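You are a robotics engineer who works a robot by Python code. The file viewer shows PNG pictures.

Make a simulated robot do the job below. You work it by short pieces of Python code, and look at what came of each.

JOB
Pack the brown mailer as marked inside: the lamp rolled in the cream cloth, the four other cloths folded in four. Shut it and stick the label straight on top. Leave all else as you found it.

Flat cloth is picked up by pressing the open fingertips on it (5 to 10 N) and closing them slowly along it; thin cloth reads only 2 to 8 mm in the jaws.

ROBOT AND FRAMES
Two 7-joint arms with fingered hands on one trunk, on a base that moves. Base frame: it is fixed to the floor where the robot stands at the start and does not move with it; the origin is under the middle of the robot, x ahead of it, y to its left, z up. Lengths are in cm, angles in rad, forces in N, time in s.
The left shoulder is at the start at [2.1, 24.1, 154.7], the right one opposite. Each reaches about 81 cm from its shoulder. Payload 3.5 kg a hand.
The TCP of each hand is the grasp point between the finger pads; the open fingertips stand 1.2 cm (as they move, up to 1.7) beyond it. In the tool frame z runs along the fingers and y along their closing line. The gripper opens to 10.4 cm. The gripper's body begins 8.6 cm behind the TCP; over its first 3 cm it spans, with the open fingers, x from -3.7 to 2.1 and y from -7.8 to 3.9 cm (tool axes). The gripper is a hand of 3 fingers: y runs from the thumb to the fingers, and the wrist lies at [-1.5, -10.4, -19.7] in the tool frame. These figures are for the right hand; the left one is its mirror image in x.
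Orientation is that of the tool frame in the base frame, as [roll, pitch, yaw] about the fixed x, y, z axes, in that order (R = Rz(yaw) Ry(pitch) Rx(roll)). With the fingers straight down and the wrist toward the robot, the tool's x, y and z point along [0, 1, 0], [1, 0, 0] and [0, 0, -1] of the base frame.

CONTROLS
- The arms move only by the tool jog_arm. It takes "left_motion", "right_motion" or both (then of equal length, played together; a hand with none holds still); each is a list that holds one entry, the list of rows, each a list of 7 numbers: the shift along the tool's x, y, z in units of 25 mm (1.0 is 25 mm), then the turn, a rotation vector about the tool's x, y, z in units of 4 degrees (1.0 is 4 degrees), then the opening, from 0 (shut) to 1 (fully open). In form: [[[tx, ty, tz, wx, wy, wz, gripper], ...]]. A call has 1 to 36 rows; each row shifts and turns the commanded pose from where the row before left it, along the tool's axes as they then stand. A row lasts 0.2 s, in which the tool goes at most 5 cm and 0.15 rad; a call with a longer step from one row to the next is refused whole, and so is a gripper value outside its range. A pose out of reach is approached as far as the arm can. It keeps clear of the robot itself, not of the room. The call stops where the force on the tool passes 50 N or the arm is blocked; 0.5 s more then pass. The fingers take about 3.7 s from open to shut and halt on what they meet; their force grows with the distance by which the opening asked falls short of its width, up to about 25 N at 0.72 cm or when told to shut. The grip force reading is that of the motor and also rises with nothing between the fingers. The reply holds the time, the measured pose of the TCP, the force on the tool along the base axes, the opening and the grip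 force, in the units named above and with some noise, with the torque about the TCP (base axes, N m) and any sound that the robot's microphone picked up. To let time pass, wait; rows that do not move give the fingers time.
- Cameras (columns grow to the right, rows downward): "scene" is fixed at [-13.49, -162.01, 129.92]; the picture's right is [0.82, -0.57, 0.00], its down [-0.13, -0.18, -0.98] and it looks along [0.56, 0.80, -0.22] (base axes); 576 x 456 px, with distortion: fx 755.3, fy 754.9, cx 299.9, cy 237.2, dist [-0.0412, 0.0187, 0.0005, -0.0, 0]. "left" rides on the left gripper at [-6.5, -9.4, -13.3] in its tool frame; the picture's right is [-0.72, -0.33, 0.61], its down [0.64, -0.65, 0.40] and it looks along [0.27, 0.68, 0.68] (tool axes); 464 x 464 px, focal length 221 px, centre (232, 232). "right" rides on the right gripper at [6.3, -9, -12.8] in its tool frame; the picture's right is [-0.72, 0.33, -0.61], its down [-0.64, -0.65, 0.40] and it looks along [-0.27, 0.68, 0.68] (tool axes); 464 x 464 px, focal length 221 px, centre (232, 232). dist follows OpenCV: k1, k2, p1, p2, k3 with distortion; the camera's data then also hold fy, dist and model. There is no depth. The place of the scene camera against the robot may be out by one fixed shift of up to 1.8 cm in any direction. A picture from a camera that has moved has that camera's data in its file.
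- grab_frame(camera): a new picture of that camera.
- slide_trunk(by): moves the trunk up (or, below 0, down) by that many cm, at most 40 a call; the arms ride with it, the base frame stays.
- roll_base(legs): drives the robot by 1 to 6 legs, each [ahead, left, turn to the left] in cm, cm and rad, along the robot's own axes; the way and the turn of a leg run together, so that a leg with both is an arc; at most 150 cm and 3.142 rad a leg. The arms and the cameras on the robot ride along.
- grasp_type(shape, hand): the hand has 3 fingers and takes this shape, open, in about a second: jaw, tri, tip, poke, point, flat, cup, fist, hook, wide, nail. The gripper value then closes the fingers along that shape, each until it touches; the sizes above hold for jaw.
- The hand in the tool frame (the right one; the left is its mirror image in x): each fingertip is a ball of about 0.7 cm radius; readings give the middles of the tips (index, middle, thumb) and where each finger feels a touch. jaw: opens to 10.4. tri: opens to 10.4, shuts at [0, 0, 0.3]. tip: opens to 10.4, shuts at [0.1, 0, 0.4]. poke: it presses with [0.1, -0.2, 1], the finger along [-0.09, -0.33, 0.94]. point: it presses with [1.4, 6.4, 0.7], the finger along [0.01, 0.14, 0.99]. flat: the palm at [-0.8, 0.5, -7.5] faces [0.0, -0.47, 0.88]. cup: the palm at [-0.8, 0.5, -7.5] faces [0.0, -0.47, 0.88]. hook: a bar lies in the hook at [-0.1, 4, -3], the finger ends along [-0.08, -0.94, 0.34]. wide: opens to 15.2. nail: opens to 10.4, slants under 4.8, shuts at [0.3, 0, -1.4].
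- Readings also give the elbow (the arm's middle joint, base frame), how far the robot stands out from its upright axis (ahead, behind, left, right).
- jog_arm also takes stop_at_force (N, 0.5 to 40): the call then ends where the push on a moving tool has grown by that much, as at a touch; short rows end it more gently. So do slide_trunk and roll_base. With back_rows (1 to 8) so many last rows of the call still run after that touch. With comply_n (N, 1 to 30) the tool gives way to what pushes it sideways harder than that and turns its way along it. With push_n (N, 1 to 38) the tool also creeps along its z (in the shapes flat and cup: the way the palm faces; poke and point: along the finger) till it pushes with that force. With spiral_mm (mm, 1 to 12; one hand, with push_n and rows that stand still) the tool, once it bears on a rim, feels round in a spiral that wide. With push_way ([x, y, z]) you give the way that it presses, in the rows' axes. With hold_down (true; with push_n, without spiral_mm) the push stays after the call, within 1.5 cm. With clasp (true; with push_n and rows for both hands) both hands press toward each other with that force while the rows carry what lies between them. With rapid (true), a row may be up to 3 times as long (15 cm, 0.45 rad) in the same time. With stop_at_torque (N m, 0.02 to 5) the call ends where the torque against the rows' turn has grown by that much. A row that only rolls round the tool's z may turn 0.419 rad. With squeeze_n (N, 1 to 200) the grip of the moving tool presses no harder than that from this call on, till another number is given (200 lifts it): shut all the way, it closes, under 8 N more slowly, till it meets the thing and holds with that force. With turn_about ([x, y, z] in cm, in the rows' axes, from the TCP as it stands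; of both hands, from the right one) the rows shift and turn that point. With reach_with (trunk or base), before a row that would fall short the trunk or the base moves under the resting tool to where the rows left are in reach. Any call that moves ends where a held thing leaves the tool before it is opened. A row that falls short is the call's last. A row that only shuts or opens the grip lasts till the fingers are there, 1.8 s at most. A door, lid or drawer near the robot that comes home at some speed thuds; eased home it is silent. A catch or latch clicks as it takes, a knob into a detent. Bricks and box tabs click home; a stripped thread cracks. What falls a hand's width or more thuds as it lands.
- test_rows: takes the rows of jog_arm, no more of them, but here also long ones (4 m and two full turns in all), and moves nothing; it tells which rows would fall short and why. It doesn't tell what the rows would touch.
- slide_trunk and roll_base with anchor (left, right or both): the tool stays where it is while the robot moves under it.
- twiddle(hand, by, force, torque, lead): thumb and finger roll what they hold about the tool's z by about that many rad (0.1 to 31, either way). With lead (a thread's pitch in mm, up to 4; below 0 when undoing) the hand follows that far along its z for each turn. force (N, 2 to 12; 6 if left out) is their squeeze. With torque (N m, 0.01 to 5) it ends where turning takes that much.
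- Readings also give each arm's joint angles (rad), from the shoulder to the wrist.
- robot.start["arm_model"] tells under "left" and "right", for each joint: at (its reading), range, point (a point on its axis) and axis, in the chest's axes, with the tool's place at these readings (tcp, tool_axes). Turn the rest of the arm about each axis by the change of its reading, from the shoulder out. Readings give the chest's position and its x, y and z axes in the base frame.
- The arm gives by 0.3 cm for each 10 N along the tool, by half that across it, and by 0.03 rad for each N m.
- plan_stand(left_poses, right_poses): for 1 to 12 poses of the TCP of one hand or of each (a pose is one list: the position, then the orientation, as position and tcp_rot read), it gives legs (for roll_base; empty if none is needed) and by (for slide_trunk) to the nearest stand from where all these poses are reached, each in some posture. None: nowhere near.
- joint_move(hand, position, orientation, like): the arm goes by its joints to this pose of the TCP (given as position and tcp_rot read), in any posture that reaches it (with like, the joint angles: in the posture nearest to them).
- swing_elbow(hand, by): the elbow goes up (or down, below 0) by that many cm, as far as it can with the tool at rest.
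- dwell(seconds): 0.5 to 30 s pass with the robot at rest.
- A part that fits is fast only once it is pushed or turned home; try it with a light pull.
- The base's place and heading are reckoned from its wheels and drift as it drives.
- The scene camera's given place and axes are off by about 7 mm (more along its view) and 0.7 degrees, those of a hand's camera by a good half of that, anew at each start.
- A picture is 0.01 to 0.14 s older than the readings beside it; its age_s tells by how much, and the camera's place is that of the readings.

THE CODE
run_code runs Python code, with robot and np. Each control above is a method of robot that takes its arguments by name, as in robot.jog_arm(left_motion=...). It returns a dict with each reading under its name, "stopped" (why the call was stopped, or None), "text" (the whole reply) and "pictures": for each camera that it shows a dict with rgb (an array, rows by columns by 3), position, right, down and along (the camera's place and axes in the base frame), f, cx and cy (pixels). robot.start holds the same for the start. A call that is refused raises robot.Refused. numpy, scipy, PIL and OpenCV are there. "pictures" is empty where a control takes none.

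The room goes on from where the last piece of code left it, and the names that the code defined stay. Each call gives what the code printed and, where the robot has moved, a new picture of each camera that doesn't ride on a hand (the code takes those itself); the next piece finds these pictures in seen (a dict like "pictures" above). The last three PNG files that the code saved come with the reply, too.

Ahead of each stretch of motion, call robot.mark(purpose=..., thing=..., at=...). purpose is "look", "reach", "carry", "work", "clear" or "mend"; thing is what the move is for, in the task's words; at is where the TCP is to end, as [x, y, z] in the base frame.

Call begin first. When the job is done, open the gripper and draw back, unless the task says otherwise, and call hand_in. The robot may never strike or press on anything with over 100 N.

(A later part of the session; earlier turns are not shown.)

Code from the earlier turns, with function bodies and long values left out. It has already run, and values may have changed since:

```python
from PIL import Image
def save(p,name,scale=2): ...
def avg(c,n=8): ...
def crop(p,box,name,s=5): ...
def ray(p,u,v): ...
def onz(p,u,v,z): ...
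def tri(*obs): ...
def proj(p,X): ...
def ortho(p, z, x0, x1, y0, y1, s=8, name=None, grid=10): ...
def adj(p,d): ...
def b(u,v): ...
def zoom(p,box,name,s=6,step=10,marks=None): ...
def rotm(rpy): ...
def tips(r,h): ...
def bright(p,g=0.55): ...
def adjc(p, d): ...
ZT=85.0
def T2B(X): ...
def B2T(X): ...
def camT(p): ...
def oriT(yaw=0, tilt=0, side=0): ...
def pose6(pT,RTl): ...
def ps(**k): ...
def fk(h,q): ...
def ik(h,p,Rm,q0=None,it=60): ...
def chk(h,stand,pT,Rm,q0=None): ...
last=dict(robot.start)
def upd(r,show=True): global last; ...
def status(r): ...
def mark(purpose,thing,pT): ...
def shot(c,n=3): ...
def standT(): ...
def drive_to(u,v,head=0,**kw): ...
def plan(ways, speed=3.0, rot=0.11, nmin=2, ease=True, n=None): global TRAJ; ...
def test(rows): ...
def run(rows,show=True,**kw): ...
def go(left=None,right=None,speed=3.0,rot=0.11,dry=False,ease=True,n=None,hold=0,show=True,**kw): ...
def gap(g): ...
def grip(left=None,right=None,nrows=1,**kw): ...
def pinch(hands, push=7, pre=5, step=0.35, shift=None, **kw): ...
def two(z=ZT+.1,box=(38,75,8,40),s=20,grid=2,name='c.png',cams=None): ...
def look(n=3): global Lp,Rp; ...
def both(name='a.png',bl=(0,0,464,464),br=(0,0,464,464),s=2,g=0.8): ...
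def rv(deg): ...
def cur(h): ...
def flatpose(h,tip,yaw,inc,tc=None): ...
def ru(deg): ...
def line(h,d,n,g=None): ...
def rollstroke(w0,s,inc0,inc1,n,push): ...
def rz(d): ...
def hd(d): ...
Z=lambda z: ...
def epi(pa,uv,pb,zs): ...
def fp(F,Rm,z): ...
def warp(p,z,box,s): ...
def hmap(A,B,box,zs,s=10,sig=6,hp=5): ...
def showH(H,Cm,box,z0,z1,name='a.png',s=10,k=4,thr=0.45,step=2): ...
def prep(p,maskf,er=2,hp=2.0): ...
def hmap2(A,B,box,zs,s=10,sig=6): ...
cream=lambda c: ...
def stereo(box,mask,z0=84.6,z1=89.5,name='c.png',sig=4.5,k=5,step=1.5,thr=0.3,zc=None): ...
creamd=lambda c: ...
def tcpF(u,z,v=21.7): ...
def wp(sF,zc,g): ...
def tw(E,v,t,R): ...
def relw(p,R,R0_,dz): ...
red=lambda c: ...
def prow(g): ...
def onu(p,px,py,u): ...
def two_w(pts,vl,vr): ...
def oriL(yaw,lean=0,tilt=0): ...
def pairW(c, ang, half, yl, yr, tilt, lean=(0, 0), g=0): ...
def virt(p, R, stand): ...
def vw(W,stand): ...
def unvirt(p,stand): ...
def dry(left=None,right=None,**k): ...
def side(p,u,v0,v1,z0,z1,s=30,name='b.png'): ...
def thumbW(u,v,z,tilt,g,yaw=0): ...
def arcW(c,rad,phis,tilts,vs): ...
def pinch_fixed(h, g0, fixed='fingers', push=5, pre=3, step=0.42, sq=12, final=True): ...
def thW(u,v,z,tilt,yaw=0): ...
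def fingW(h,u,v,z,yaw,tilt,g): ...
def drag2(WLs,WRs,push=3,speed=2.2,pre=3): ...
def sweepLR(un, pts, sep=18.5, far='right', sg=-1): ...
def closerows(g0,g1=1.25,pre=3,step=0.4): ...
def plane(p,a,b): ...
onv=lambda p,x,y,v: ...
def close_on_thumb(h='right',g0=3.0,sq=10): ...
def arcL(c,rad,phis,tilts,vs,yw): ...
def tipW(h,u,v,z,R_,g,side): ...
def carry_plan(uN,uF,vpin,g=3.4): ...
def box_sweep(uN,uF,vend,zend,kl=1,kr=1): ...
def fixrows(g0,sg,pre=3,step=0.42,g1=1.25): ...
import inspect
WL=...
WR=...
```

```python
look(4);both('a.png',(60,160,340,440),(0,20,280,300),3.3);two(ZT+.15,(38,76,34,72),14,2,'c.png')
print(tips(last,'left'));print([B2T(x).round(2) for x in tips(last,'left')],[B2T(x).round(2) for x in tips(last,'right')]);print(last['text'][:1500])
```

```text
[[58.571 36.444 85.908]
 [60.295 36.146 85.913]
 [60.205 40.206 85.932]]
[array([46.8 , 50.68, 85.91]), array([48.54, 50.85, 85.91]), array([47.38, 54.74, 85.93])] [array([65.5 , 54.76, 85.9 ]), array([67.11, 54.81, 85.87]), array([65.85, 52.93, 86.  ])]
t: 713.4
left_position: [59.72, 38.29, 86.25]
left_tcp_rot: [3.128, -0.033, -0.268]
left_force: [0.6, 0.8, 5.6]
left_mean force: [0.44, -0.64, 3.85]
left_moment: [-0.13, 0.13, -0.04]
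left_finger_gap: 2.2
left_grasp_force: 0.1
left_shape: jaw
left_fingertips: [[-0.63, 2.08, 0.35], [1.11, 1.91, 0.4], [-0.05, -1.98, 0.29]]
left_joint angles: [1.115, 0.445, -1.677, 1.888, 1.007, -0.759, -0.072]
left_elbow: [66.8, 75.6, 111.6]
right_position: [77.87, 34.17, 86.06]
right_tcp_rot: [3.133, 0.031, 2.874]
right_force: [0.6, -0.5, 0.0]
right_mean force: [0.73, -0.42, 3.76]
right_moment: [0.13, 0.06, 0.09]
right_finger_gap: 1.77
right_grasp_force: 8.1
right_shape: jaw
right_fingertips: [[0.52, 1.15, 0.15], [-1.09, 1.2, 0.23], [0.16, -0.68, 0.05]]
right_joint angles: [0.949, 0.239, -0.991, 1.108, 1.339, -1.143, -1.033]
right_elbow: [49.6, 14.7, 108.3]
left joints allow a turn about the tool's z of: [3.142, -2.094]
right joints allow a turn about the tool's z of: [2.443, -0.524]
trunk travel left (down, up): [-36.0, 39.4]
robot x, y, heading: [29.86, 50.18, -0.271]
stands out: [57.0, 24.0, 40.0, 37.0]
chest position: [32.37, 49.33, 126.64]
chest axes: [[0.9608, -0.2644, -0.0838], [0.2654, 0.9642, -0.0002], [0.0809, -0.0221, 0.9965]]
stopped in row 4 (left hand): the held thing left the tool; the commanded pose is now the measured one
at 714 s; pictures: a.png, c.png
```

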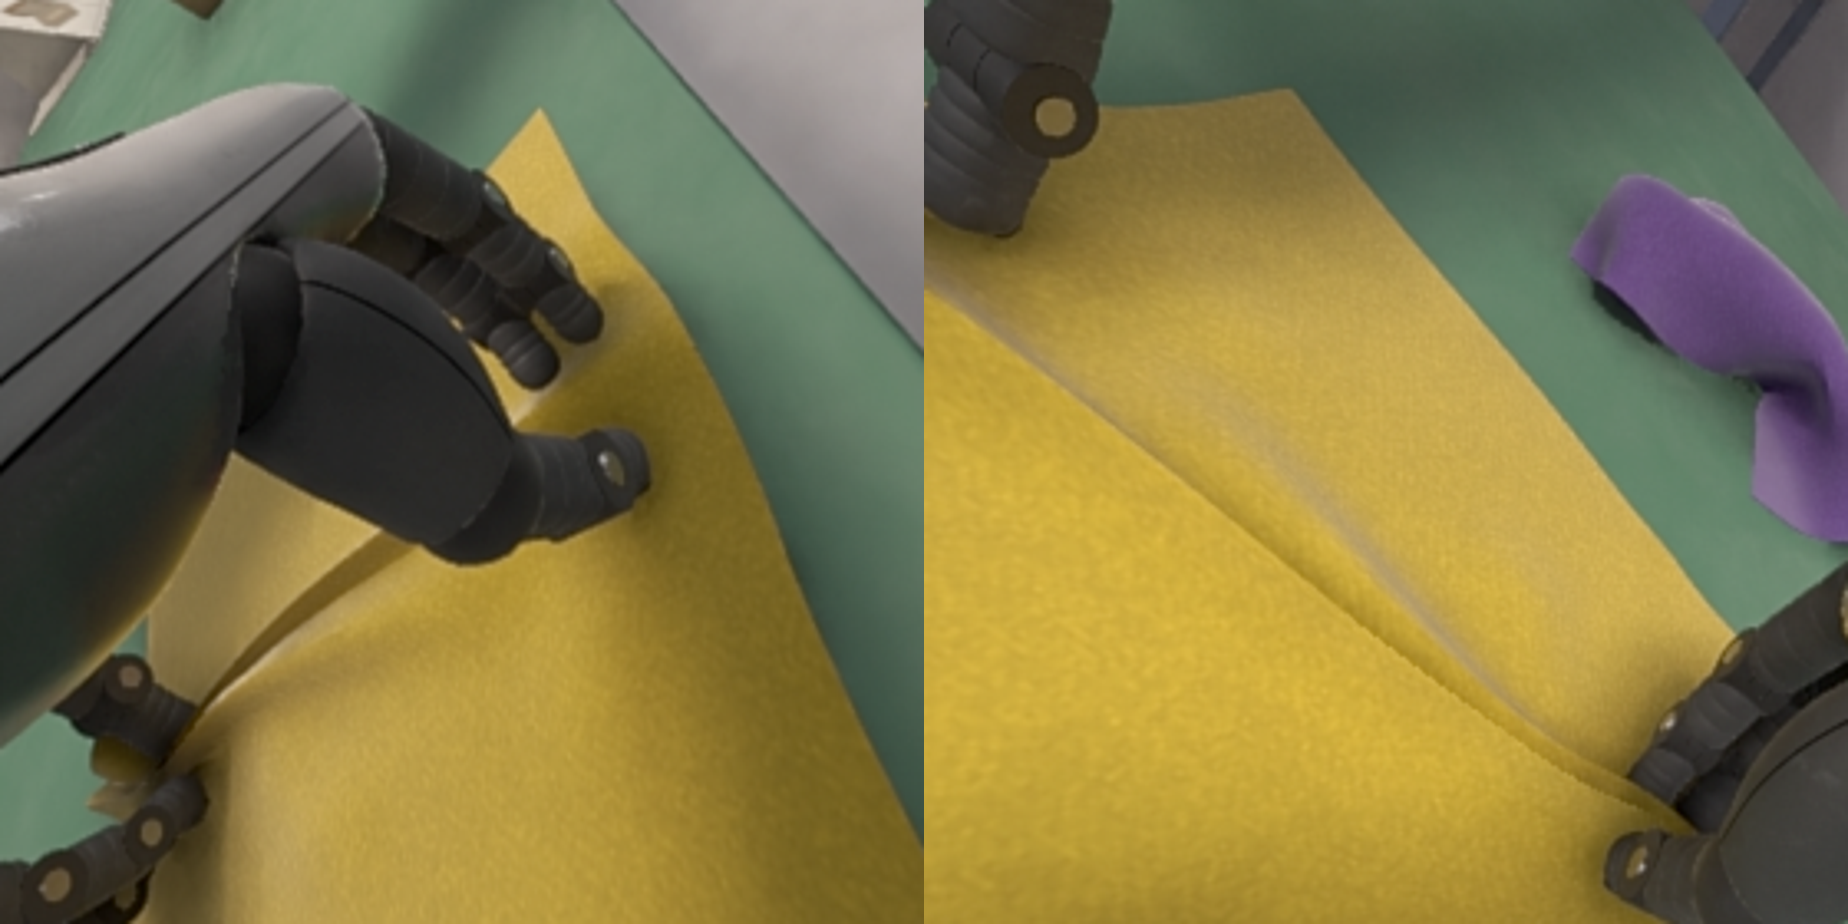

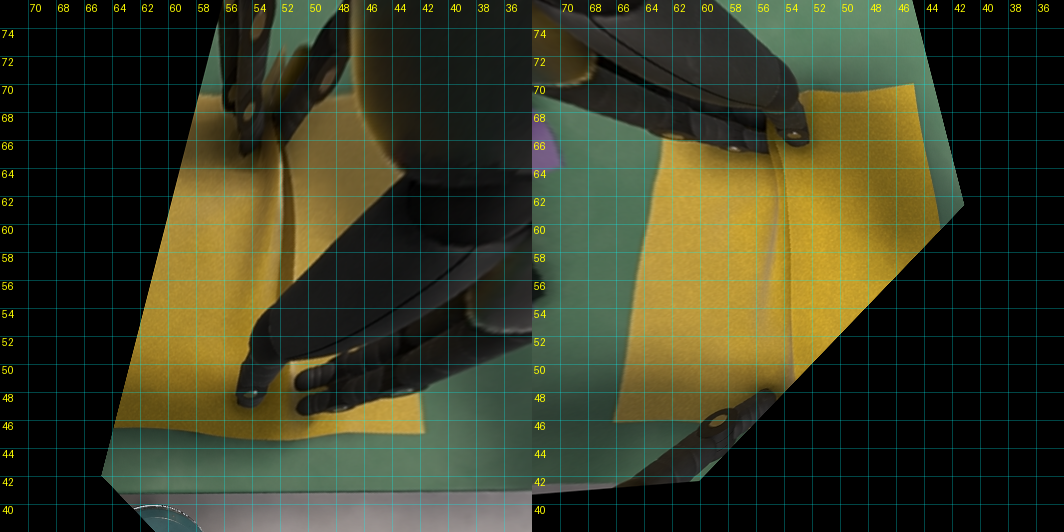

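```python
RLp=oriL(-90,2,-0.3)
WL=[([47.4,52.8,87.1],RLp,gap(2.6)),([47.7,53.9,87.4],RLp,gap(5.2)),([47.7,54.2,86.4],RLp,gap(5.5))]
mark('mend','yellow cloth',WL[-1][0])
r=go(left=WL,speed=1.2,hold=1)
look(2);two(ZT+.15,(38,76,34,72),14,2,'c.png')
print([B2T(x).round(2) for x in tips(last,'left')])
```

```text
t 716.8 stopped: None
  left [47.66 54.21 86.41] z [ 0.04  0.01 -1.  ] y [ 0.   -1.   -0.01] F [ 0.9 -0.1  0.3] gap 5.34 gf 0.1 elb [ 44.  92. 112.]
  right [66.06 53.63 86.09] z [ 0.03  0.01 -1.  ] y [-0.    1.    0.01] F [ 0.8 -0.6  3.2] gap 1.14 gf 0.3 elb [ 44.  27. 108.]
  > left joints allow a turn about the tool's z of: [3.142, -2.094]
[array([47.01, 50.82, 85.96]), array([48.86, 50.87, 86.02]), array([47.66, 57.7 , 86.04])]
at 717 s; pictures: scene, c.png
```

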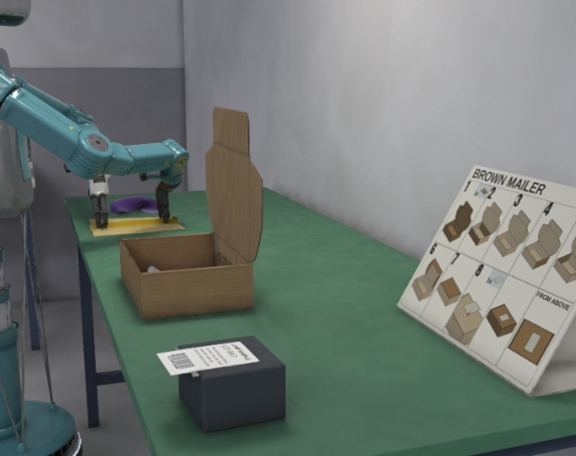

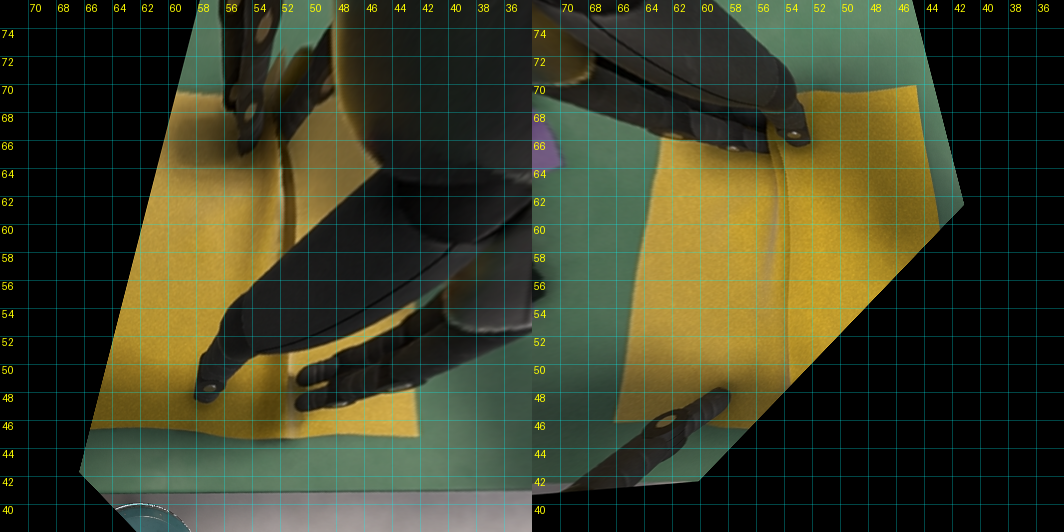

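```python
r=run({'left':closerows(5.5)},push_n=6.5,squeeze_n=12)
look(3);both('a.png',(60,160,340,440),(0,20,280,300),3.3);two(ZT+.15,(38,76,34,72),14,2,'c.png')
```

```text
t 721.5 stopped: None
  left [47.73 54.17 85.85] z [ 0.03  0.   -1.  ] y [-0. -1. -0.] F [ 0.7 -0.3  4.9] gap 1.31 gf 0.0 elb [ 44.  92. 112.]
  right [66.04 53.64 86.08] z [ 0.03  0.01 -1.  ] y [-0.    1.    0.01] F [ 1.3 -0.8  3.3] gap 1.14 gf 0.6 elb [ 44.  27. 108.]
  > left_mean force: [0.42, -0.34, 5.86]
  > right_mean force: [0.78, -0.78, 3.28]
  > left joints allow a turn about the tool's z of: [3.142, -2.094]
at 722 s; pictures: scene, a.png, c.png
```

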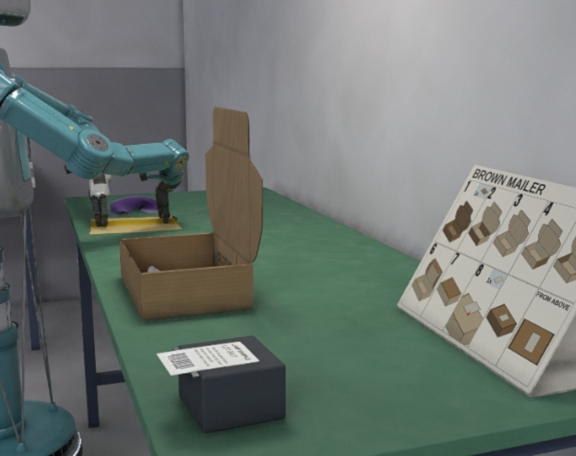

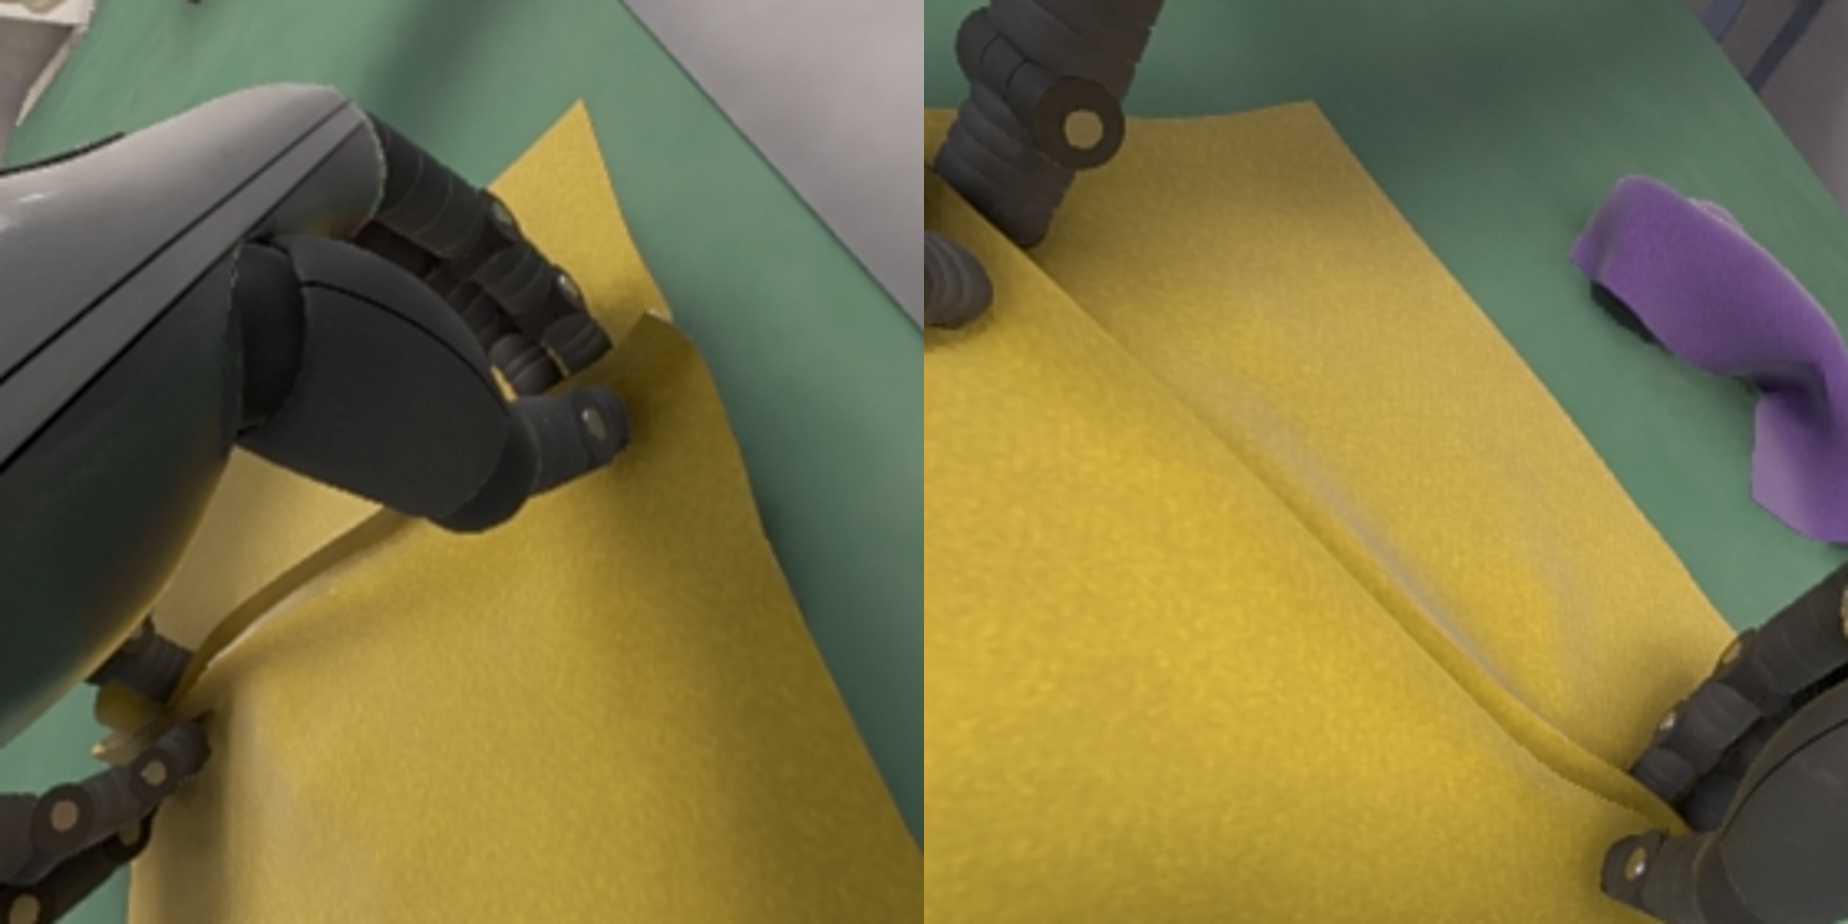

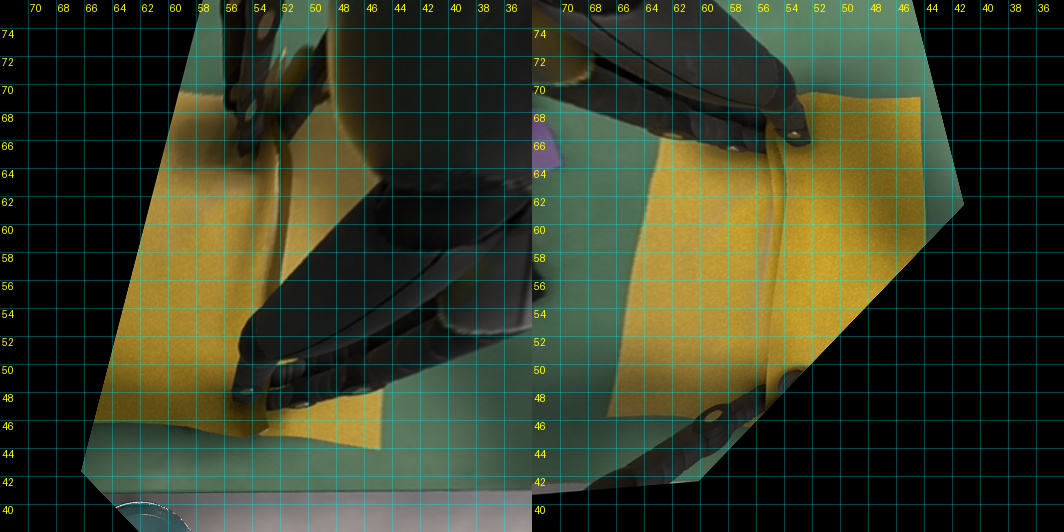

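```python
RLp=oriL(-90,2,0.5)
WL=[([47.73,54.3,86.9],RLp,gap(1.7)),([47.9,55.6,87.3],RLp,gap(4.3)),([47.9,55.8,86.45],RLp,gap(4.6))]
mark('mend','yellow cloth',WL[-1][0])
r=go(left=WL,speed=1.2,hold=1)
look(3);two(ZT+.15,(38,76,36,74),20,2,'c.png')
print([B2T(x).round(2) for x in tips(last,'left')])
```

```text
t 723.6 stopped: None
  left [47.85 55.88 86.39] z [ 0.03 -0.01 -1.  ] y [-0.   -1.    0.01] F [ 0.4 -0.2  0. ] gap 4.39 gf 0.0 elb [ 44.  93. 112.]
  right [66.05 53.64 86.08] z [ 0.03  0.01 -1.  ] y [-0.    1.    0.01] F [ 0.7 -0.6  3.4] gap 1.14 gf 0.6 elb [ 44.  27. 108.]
  > left joints allow a turn about the tool's z of: [3.142, -2.094]
[array([47.22, 52.85, 86.03]), array([49.02, 52.79, 86.03]), array([47.89, 58.92, 86.07])]
at 724 s; pictures: scene, c.png
```

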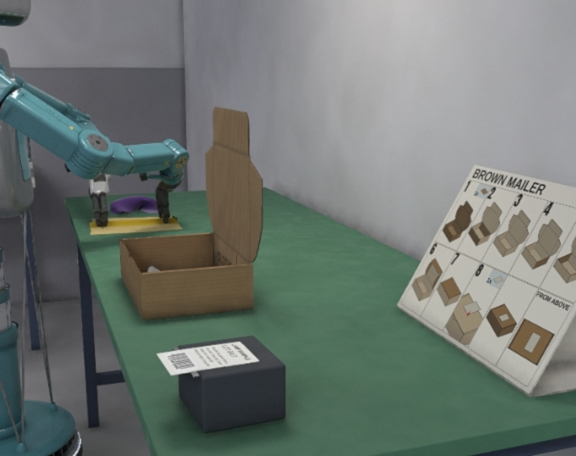

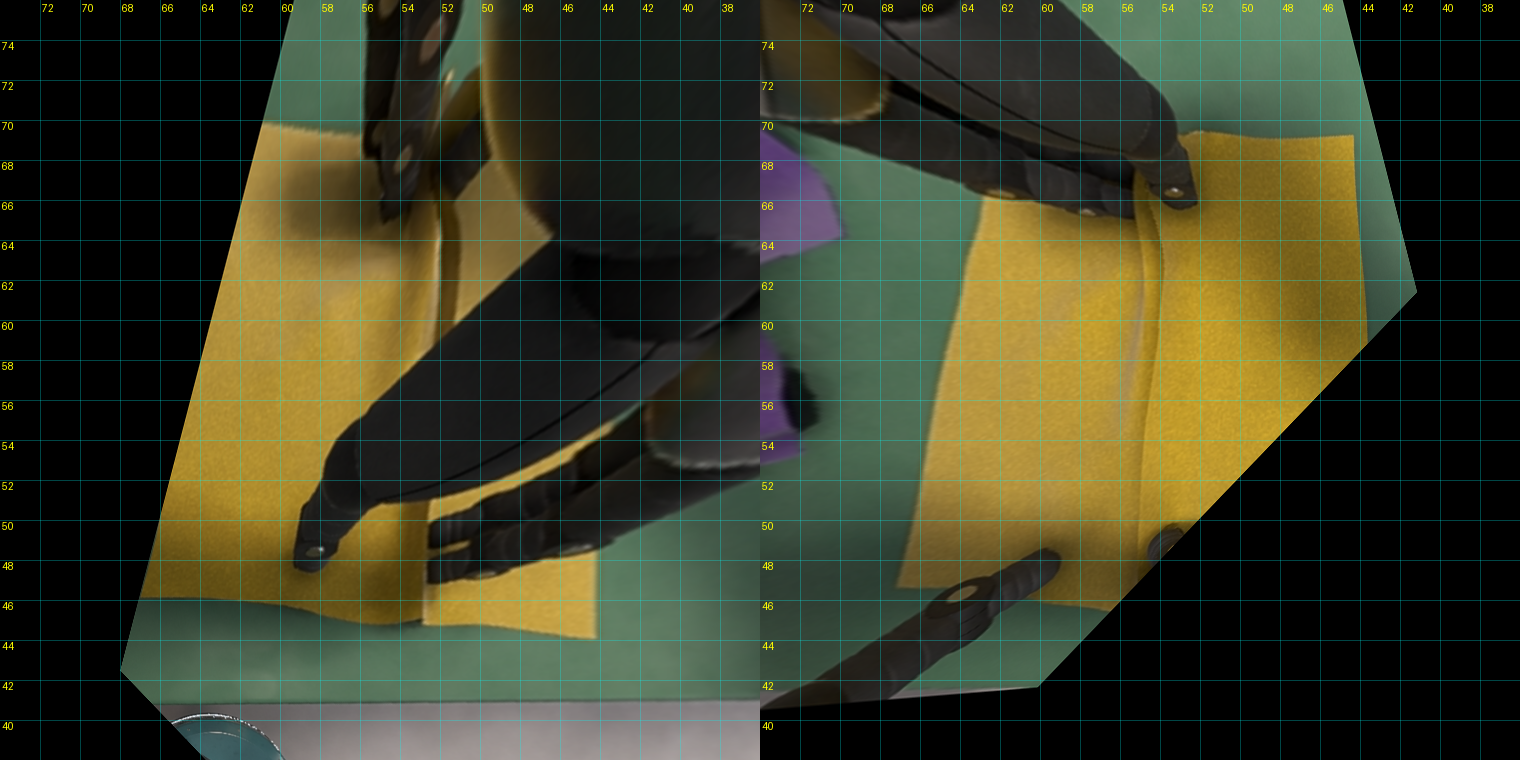

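```python
r=run({'left':fixrows(4.6,-1,g1=1.5)},push_n=6,squeeze_n=12)
look(3);both('a.png',(60,160,340,440),(0,20,280,300),3.3);two(ZT+.15,(38,76,36,74),14,2,'c.png')
print([B2T(x).round(2) for x in tips(last,'left')])
```

```text
t 726.3 stopped: None
  left [47.9  57.21 85.74] z [ 0.03 -0.01 -1.  ] y [-0.   -1.    0.01] F [ 1.5 -1.7  6.7] gap 1.3 gf 3.7 elb [ 43.  94. 113.]
  right [66.03 53.62 86.09] z [ 0.03  0.01 -1.  ] y [-0.    1.    0.01] F [ 0.5 -0.5  3.2] gap 1.14 gf 0.6 elb [ 44.  27. 108.]
  > left joints allow a turn about the tool's z of: [3.316, -2.094]
[array([47.43, 56.14, 85.79]), array([49.02, 56.01, 85.87]), array([47.8 , 57.82, 85.97])]
at 727 s; pictures: scene, a.png, c.png
```

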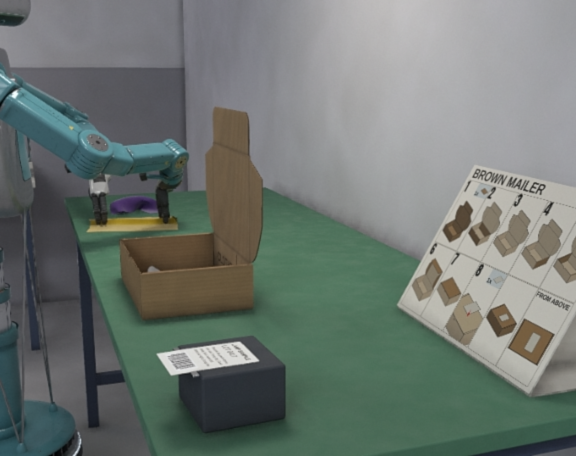

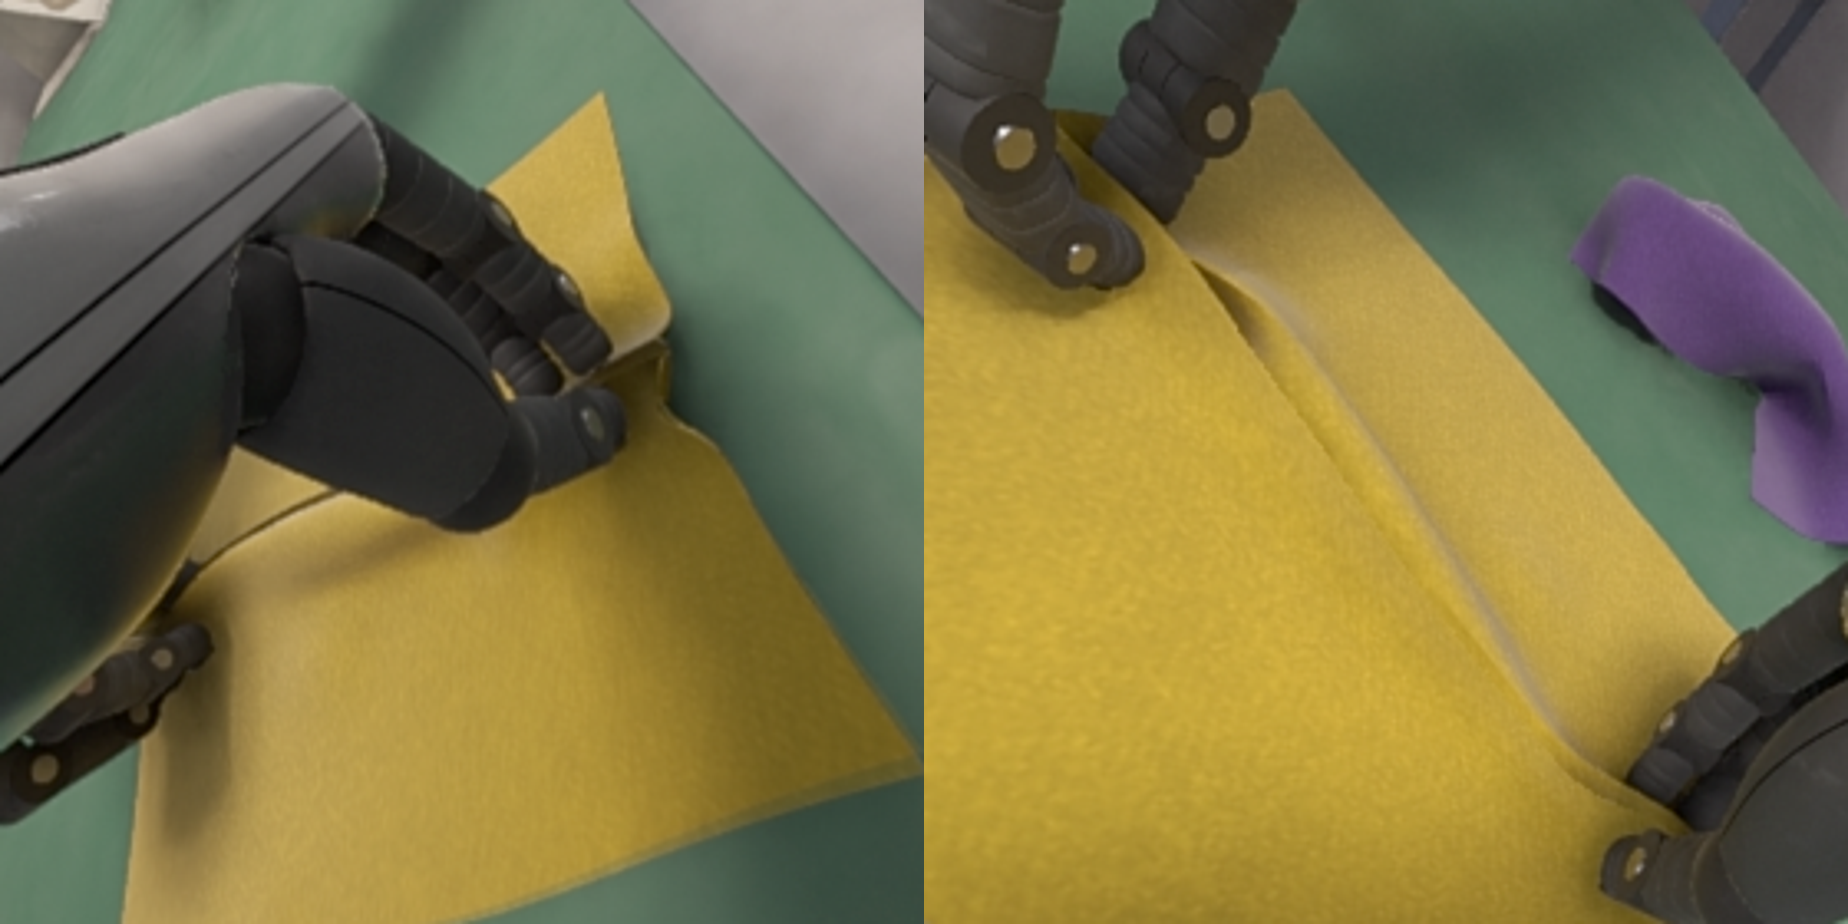

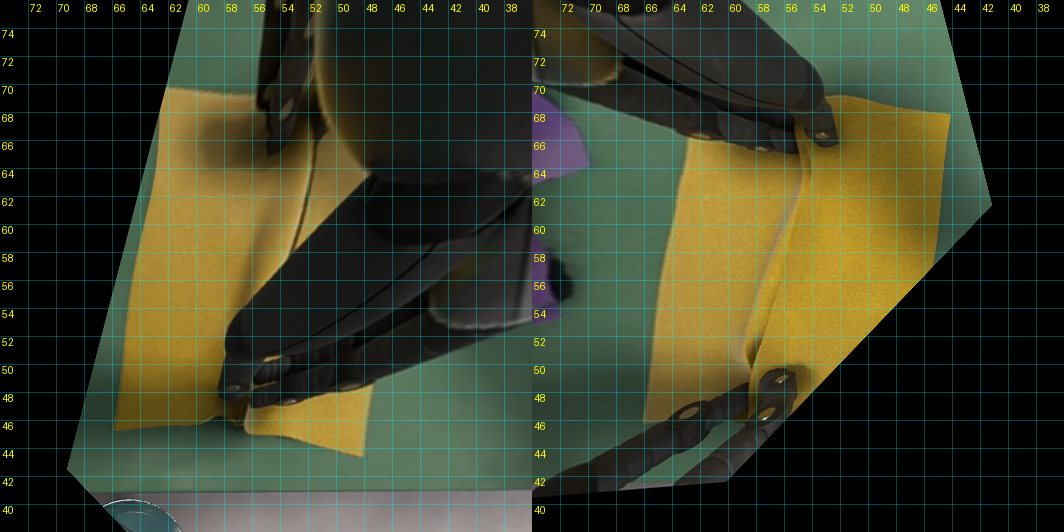

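```python
r=run({'left':[prow(.5),prow(0),prow(0)],'right':[prow(.5),prow(0),prow(0)]},push_n=4,squeeze_n=10)
if not r['stopped']:
    mark('carry','yellow cloth',[66.1,54.5,91])
    r=go(left=[([47.8,57.0,87.5],oriL(-90,2,0),0),([47.6,55.0,91],oriL(-90,2,0),0)],right=[([66.05,53.8,87.7],oriL(90,2,0),0),([66.1,54.5,91],oriL(90,2,0),0)],speed=1.2)
look(3);both('a.png')
```

```text
t 728.0 stopped: None
  left [47.91 57.32 85.87] z [ 0.03 -0.01 -1.  ] y [-0.   -1.    0.01] F [ 1.2 -1.3  3.9] gap 1.0 gf 10.0 elb [ 43.  94. 113.]
  right [66.06 53.65 85.94] z [ 0.03  0.01 -1.  ] y [-0.    1.    0.01] F [0.1 0.2 4.1] gap 0.74 gf 10.1 elb [ 44.  27. 108.]
  > left_mean force: [0.97, -1.53, 3.75]
  > right_mean force: [-0.36, 0.1, 4.65]
  > left joints allow a turn about the tool's z of: [3.316, -2.094]
  > right joints allow a turn about the tool's z of: [2.443, -0.524]
t 729.8 stopped: None
  left [47.6  55.05 90.89] z [ 0.04  0.   -1.  ] y [-0. -1. -0.] F [ 0.5  0.2 -0.4] gap 0.97 gf 9.9 elb [ 45.  93. 114.]
  right [66.13 54.44 91.07] z [ 0.03 -0.   -1.  ] y [-0.  1. -0.] F [ 0.8  0.1 -0.4] gap 0.74 gf 9.9 elb [ 45.  27. 110.]
  > left joints allow a turn about the tool's z of: [3.316, -1.222]
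  > right joints allow a turn about the tool's z of: [2.793, -0.698]
at 730 s; pictures: scene, a.png
```

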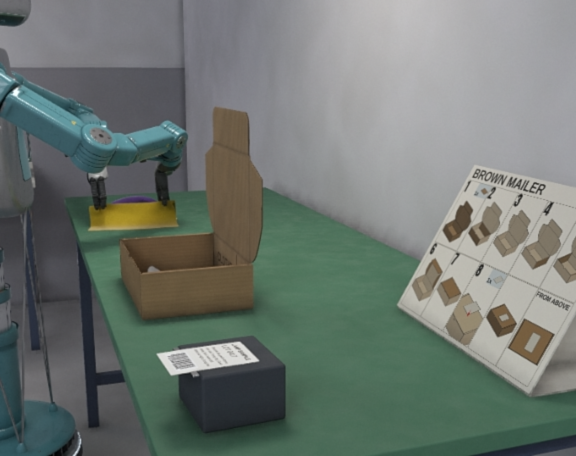

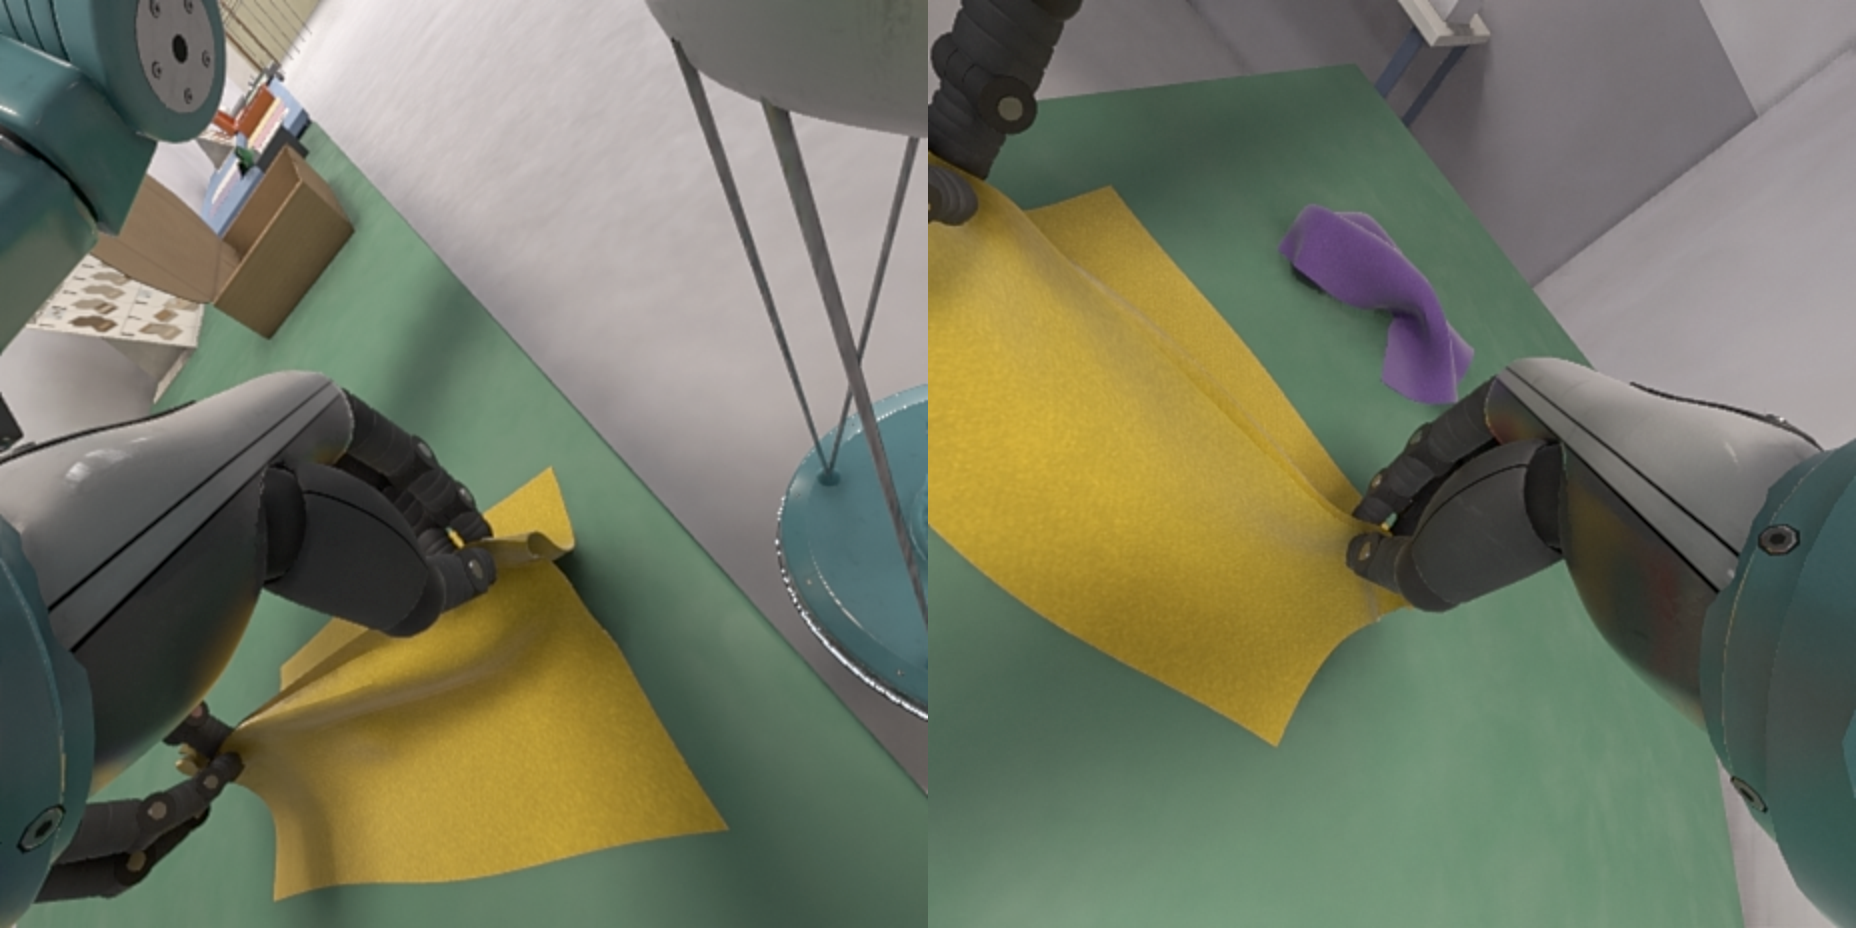

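```python
WL=[([47.6,53.5,95],oriL(-90,2,0),0),([47.6,51.0,99.3],oriL(-90,2,0),0)];WR=[([66.15,53.3,95],oriL(90,2,0),0),([66.15,51.0,99.3],oriL(90,2,0),0)]
print(dry(WL,WR))
mark('carry','yellow cloth',[60.5,30.7,99.3])
r=go(left=WL,right=WR,speed=1.6)
if not r['stopped']:
    r=drive_to(9.8,36,0)
look(3);both('a.png')
```

```text
OK
t 731.9 stopped: None
  left [47.58 51.04 99.34] z [ 0.03  0.   -1.  ] y [-0. -1. -0.] F [ 1.3 -0.1 -0.8] gap 0.96 gf 10.2 elb [ 48.  89. 118.]
  right [66.16 51.06 99.29] z [ 0.03 -0.   -1.  ] y [-0.  1. -0.] F [ 0.3 -0.1 -0.6] gap 0.74 gf 9.6 elb [ 46.  24. 113.]
  > left joints allow a turn about the tool's z of: [3.142, -0.524]
  > right joints allow a turn about the tool's z of: [2.094, -1.047]
t 734.0 stopped: None
  left [42.01 30.72 99.35] z [ 0.03  0.   -1.  ] y [ 0. -1. -0.] F [ 1.2 -0.2 -0.2] gap 0.96 gf 9.9 elb [ 42.  69. 118.]
  right [60.54 30.78 99.26] z [ 0.03 -0.   -1.  ] y [-0.  1. -0.] F [ 0.1 -0.4 -0.6] gap 0.74 gf 10.3 elb [ 40.   3. 113.]
stand (array([ 9.643, 35.999]), np.float64(0.0005642381551184128)) [21.58, 31.13, 126.64]
at 736 s; pictures: scene, a.png
```

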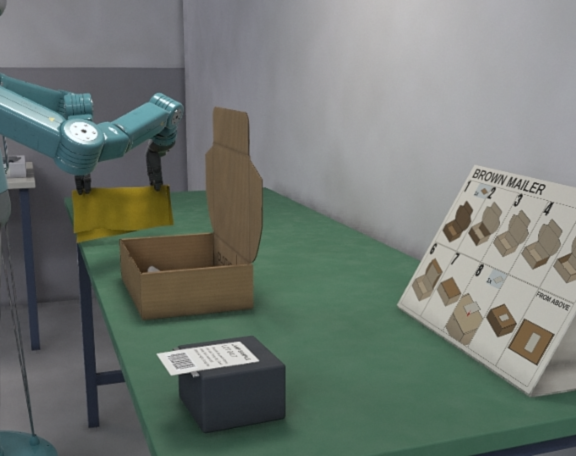

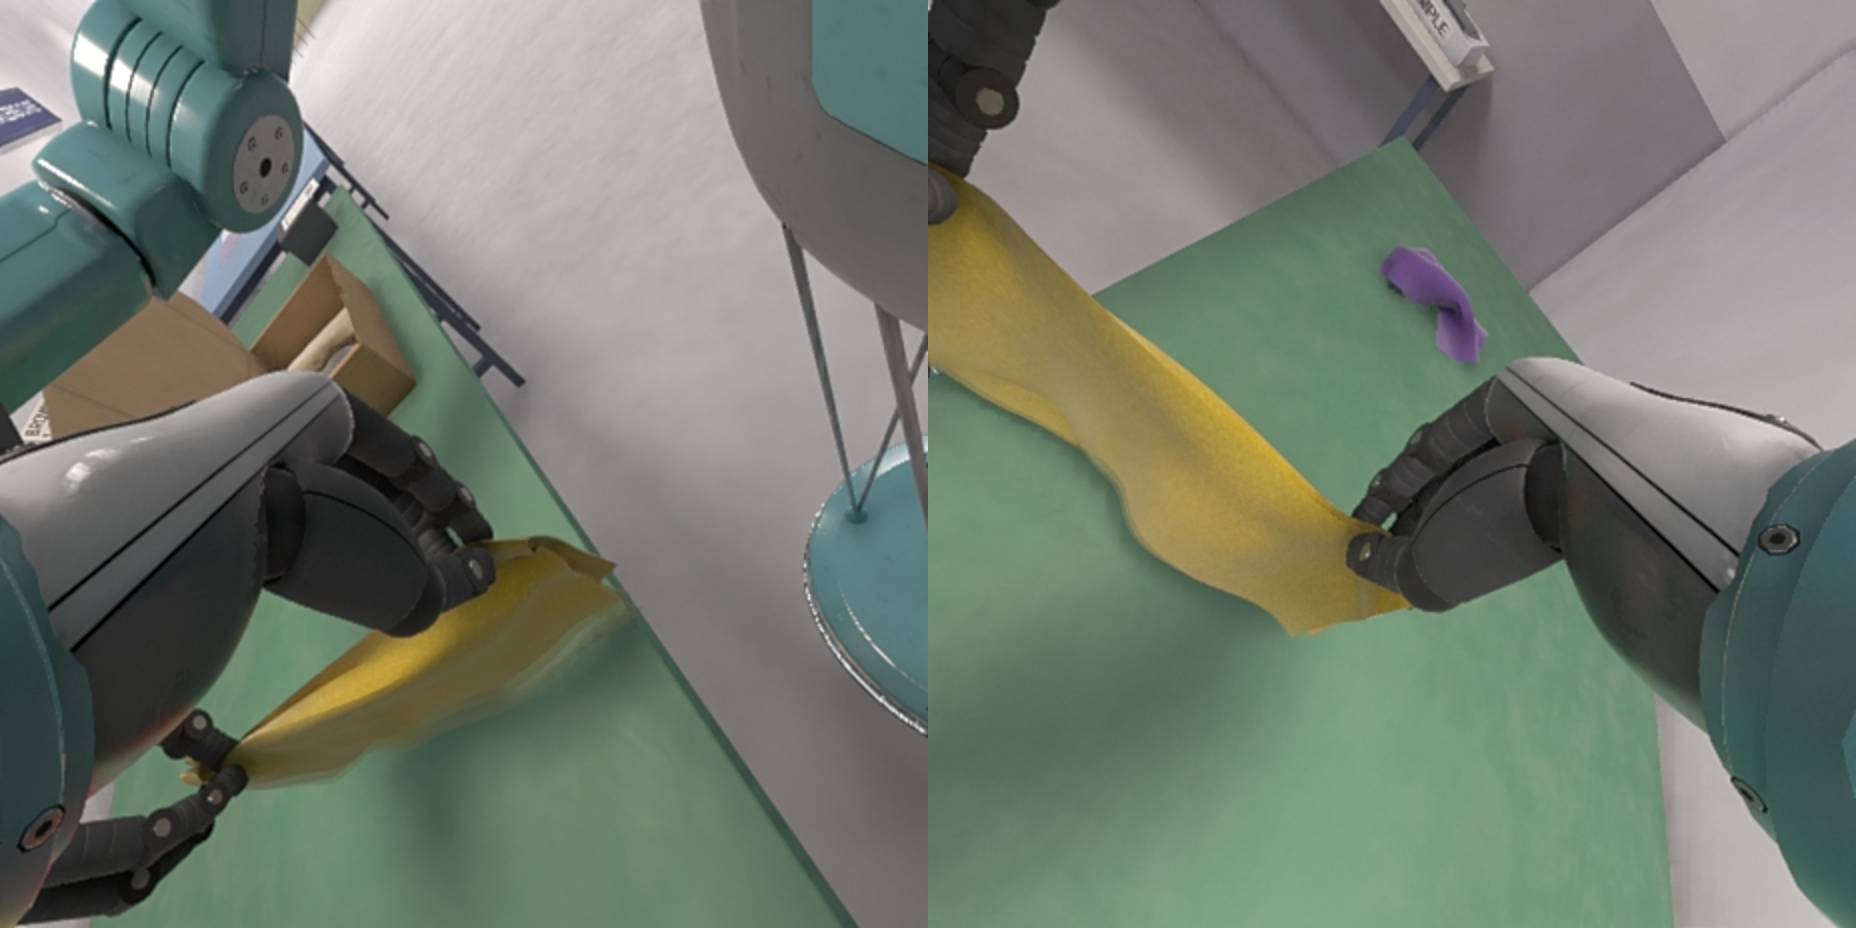

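```python
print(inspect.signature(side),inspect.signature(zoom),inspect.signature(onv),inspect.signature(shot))
S=shot('scene',4)
im=Image.fromarray(bright(S,0.7)['rgb']).crop((55,160,195,260)).resize((1120,800),Image.BICUBIC);im.save('s.png')
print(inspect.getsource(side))
look(3);both('a.png',(60,220,340,440),(0,60,280,340),3.2)
```

```text
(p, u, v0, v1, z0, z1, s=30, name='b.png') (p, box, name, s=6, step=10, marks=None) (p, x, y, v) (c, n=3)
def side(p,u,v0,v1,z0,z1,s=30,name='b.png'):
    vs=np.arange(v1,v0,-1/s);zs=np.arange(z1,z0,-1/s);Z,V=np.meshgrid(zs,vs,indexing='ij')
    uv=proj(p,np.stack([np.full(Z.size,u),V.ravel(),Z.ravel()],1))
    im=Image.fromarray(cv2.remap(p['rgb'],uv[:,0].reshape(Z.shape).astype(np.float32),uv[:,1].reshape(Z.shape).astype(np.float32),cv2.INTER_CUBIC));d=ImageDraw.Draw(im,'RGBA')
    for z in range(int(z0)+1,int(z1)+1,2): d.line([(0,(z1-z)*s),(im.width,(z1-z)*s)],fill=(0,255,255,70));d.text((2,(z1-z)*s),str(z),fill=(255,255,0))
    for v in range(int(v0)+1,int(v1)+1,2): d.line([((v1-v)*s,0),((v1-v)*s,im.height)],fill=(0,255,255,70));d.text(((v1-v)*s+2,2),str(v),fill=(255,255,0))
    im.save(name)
at 736 s; pictures: s.png, a.png
```

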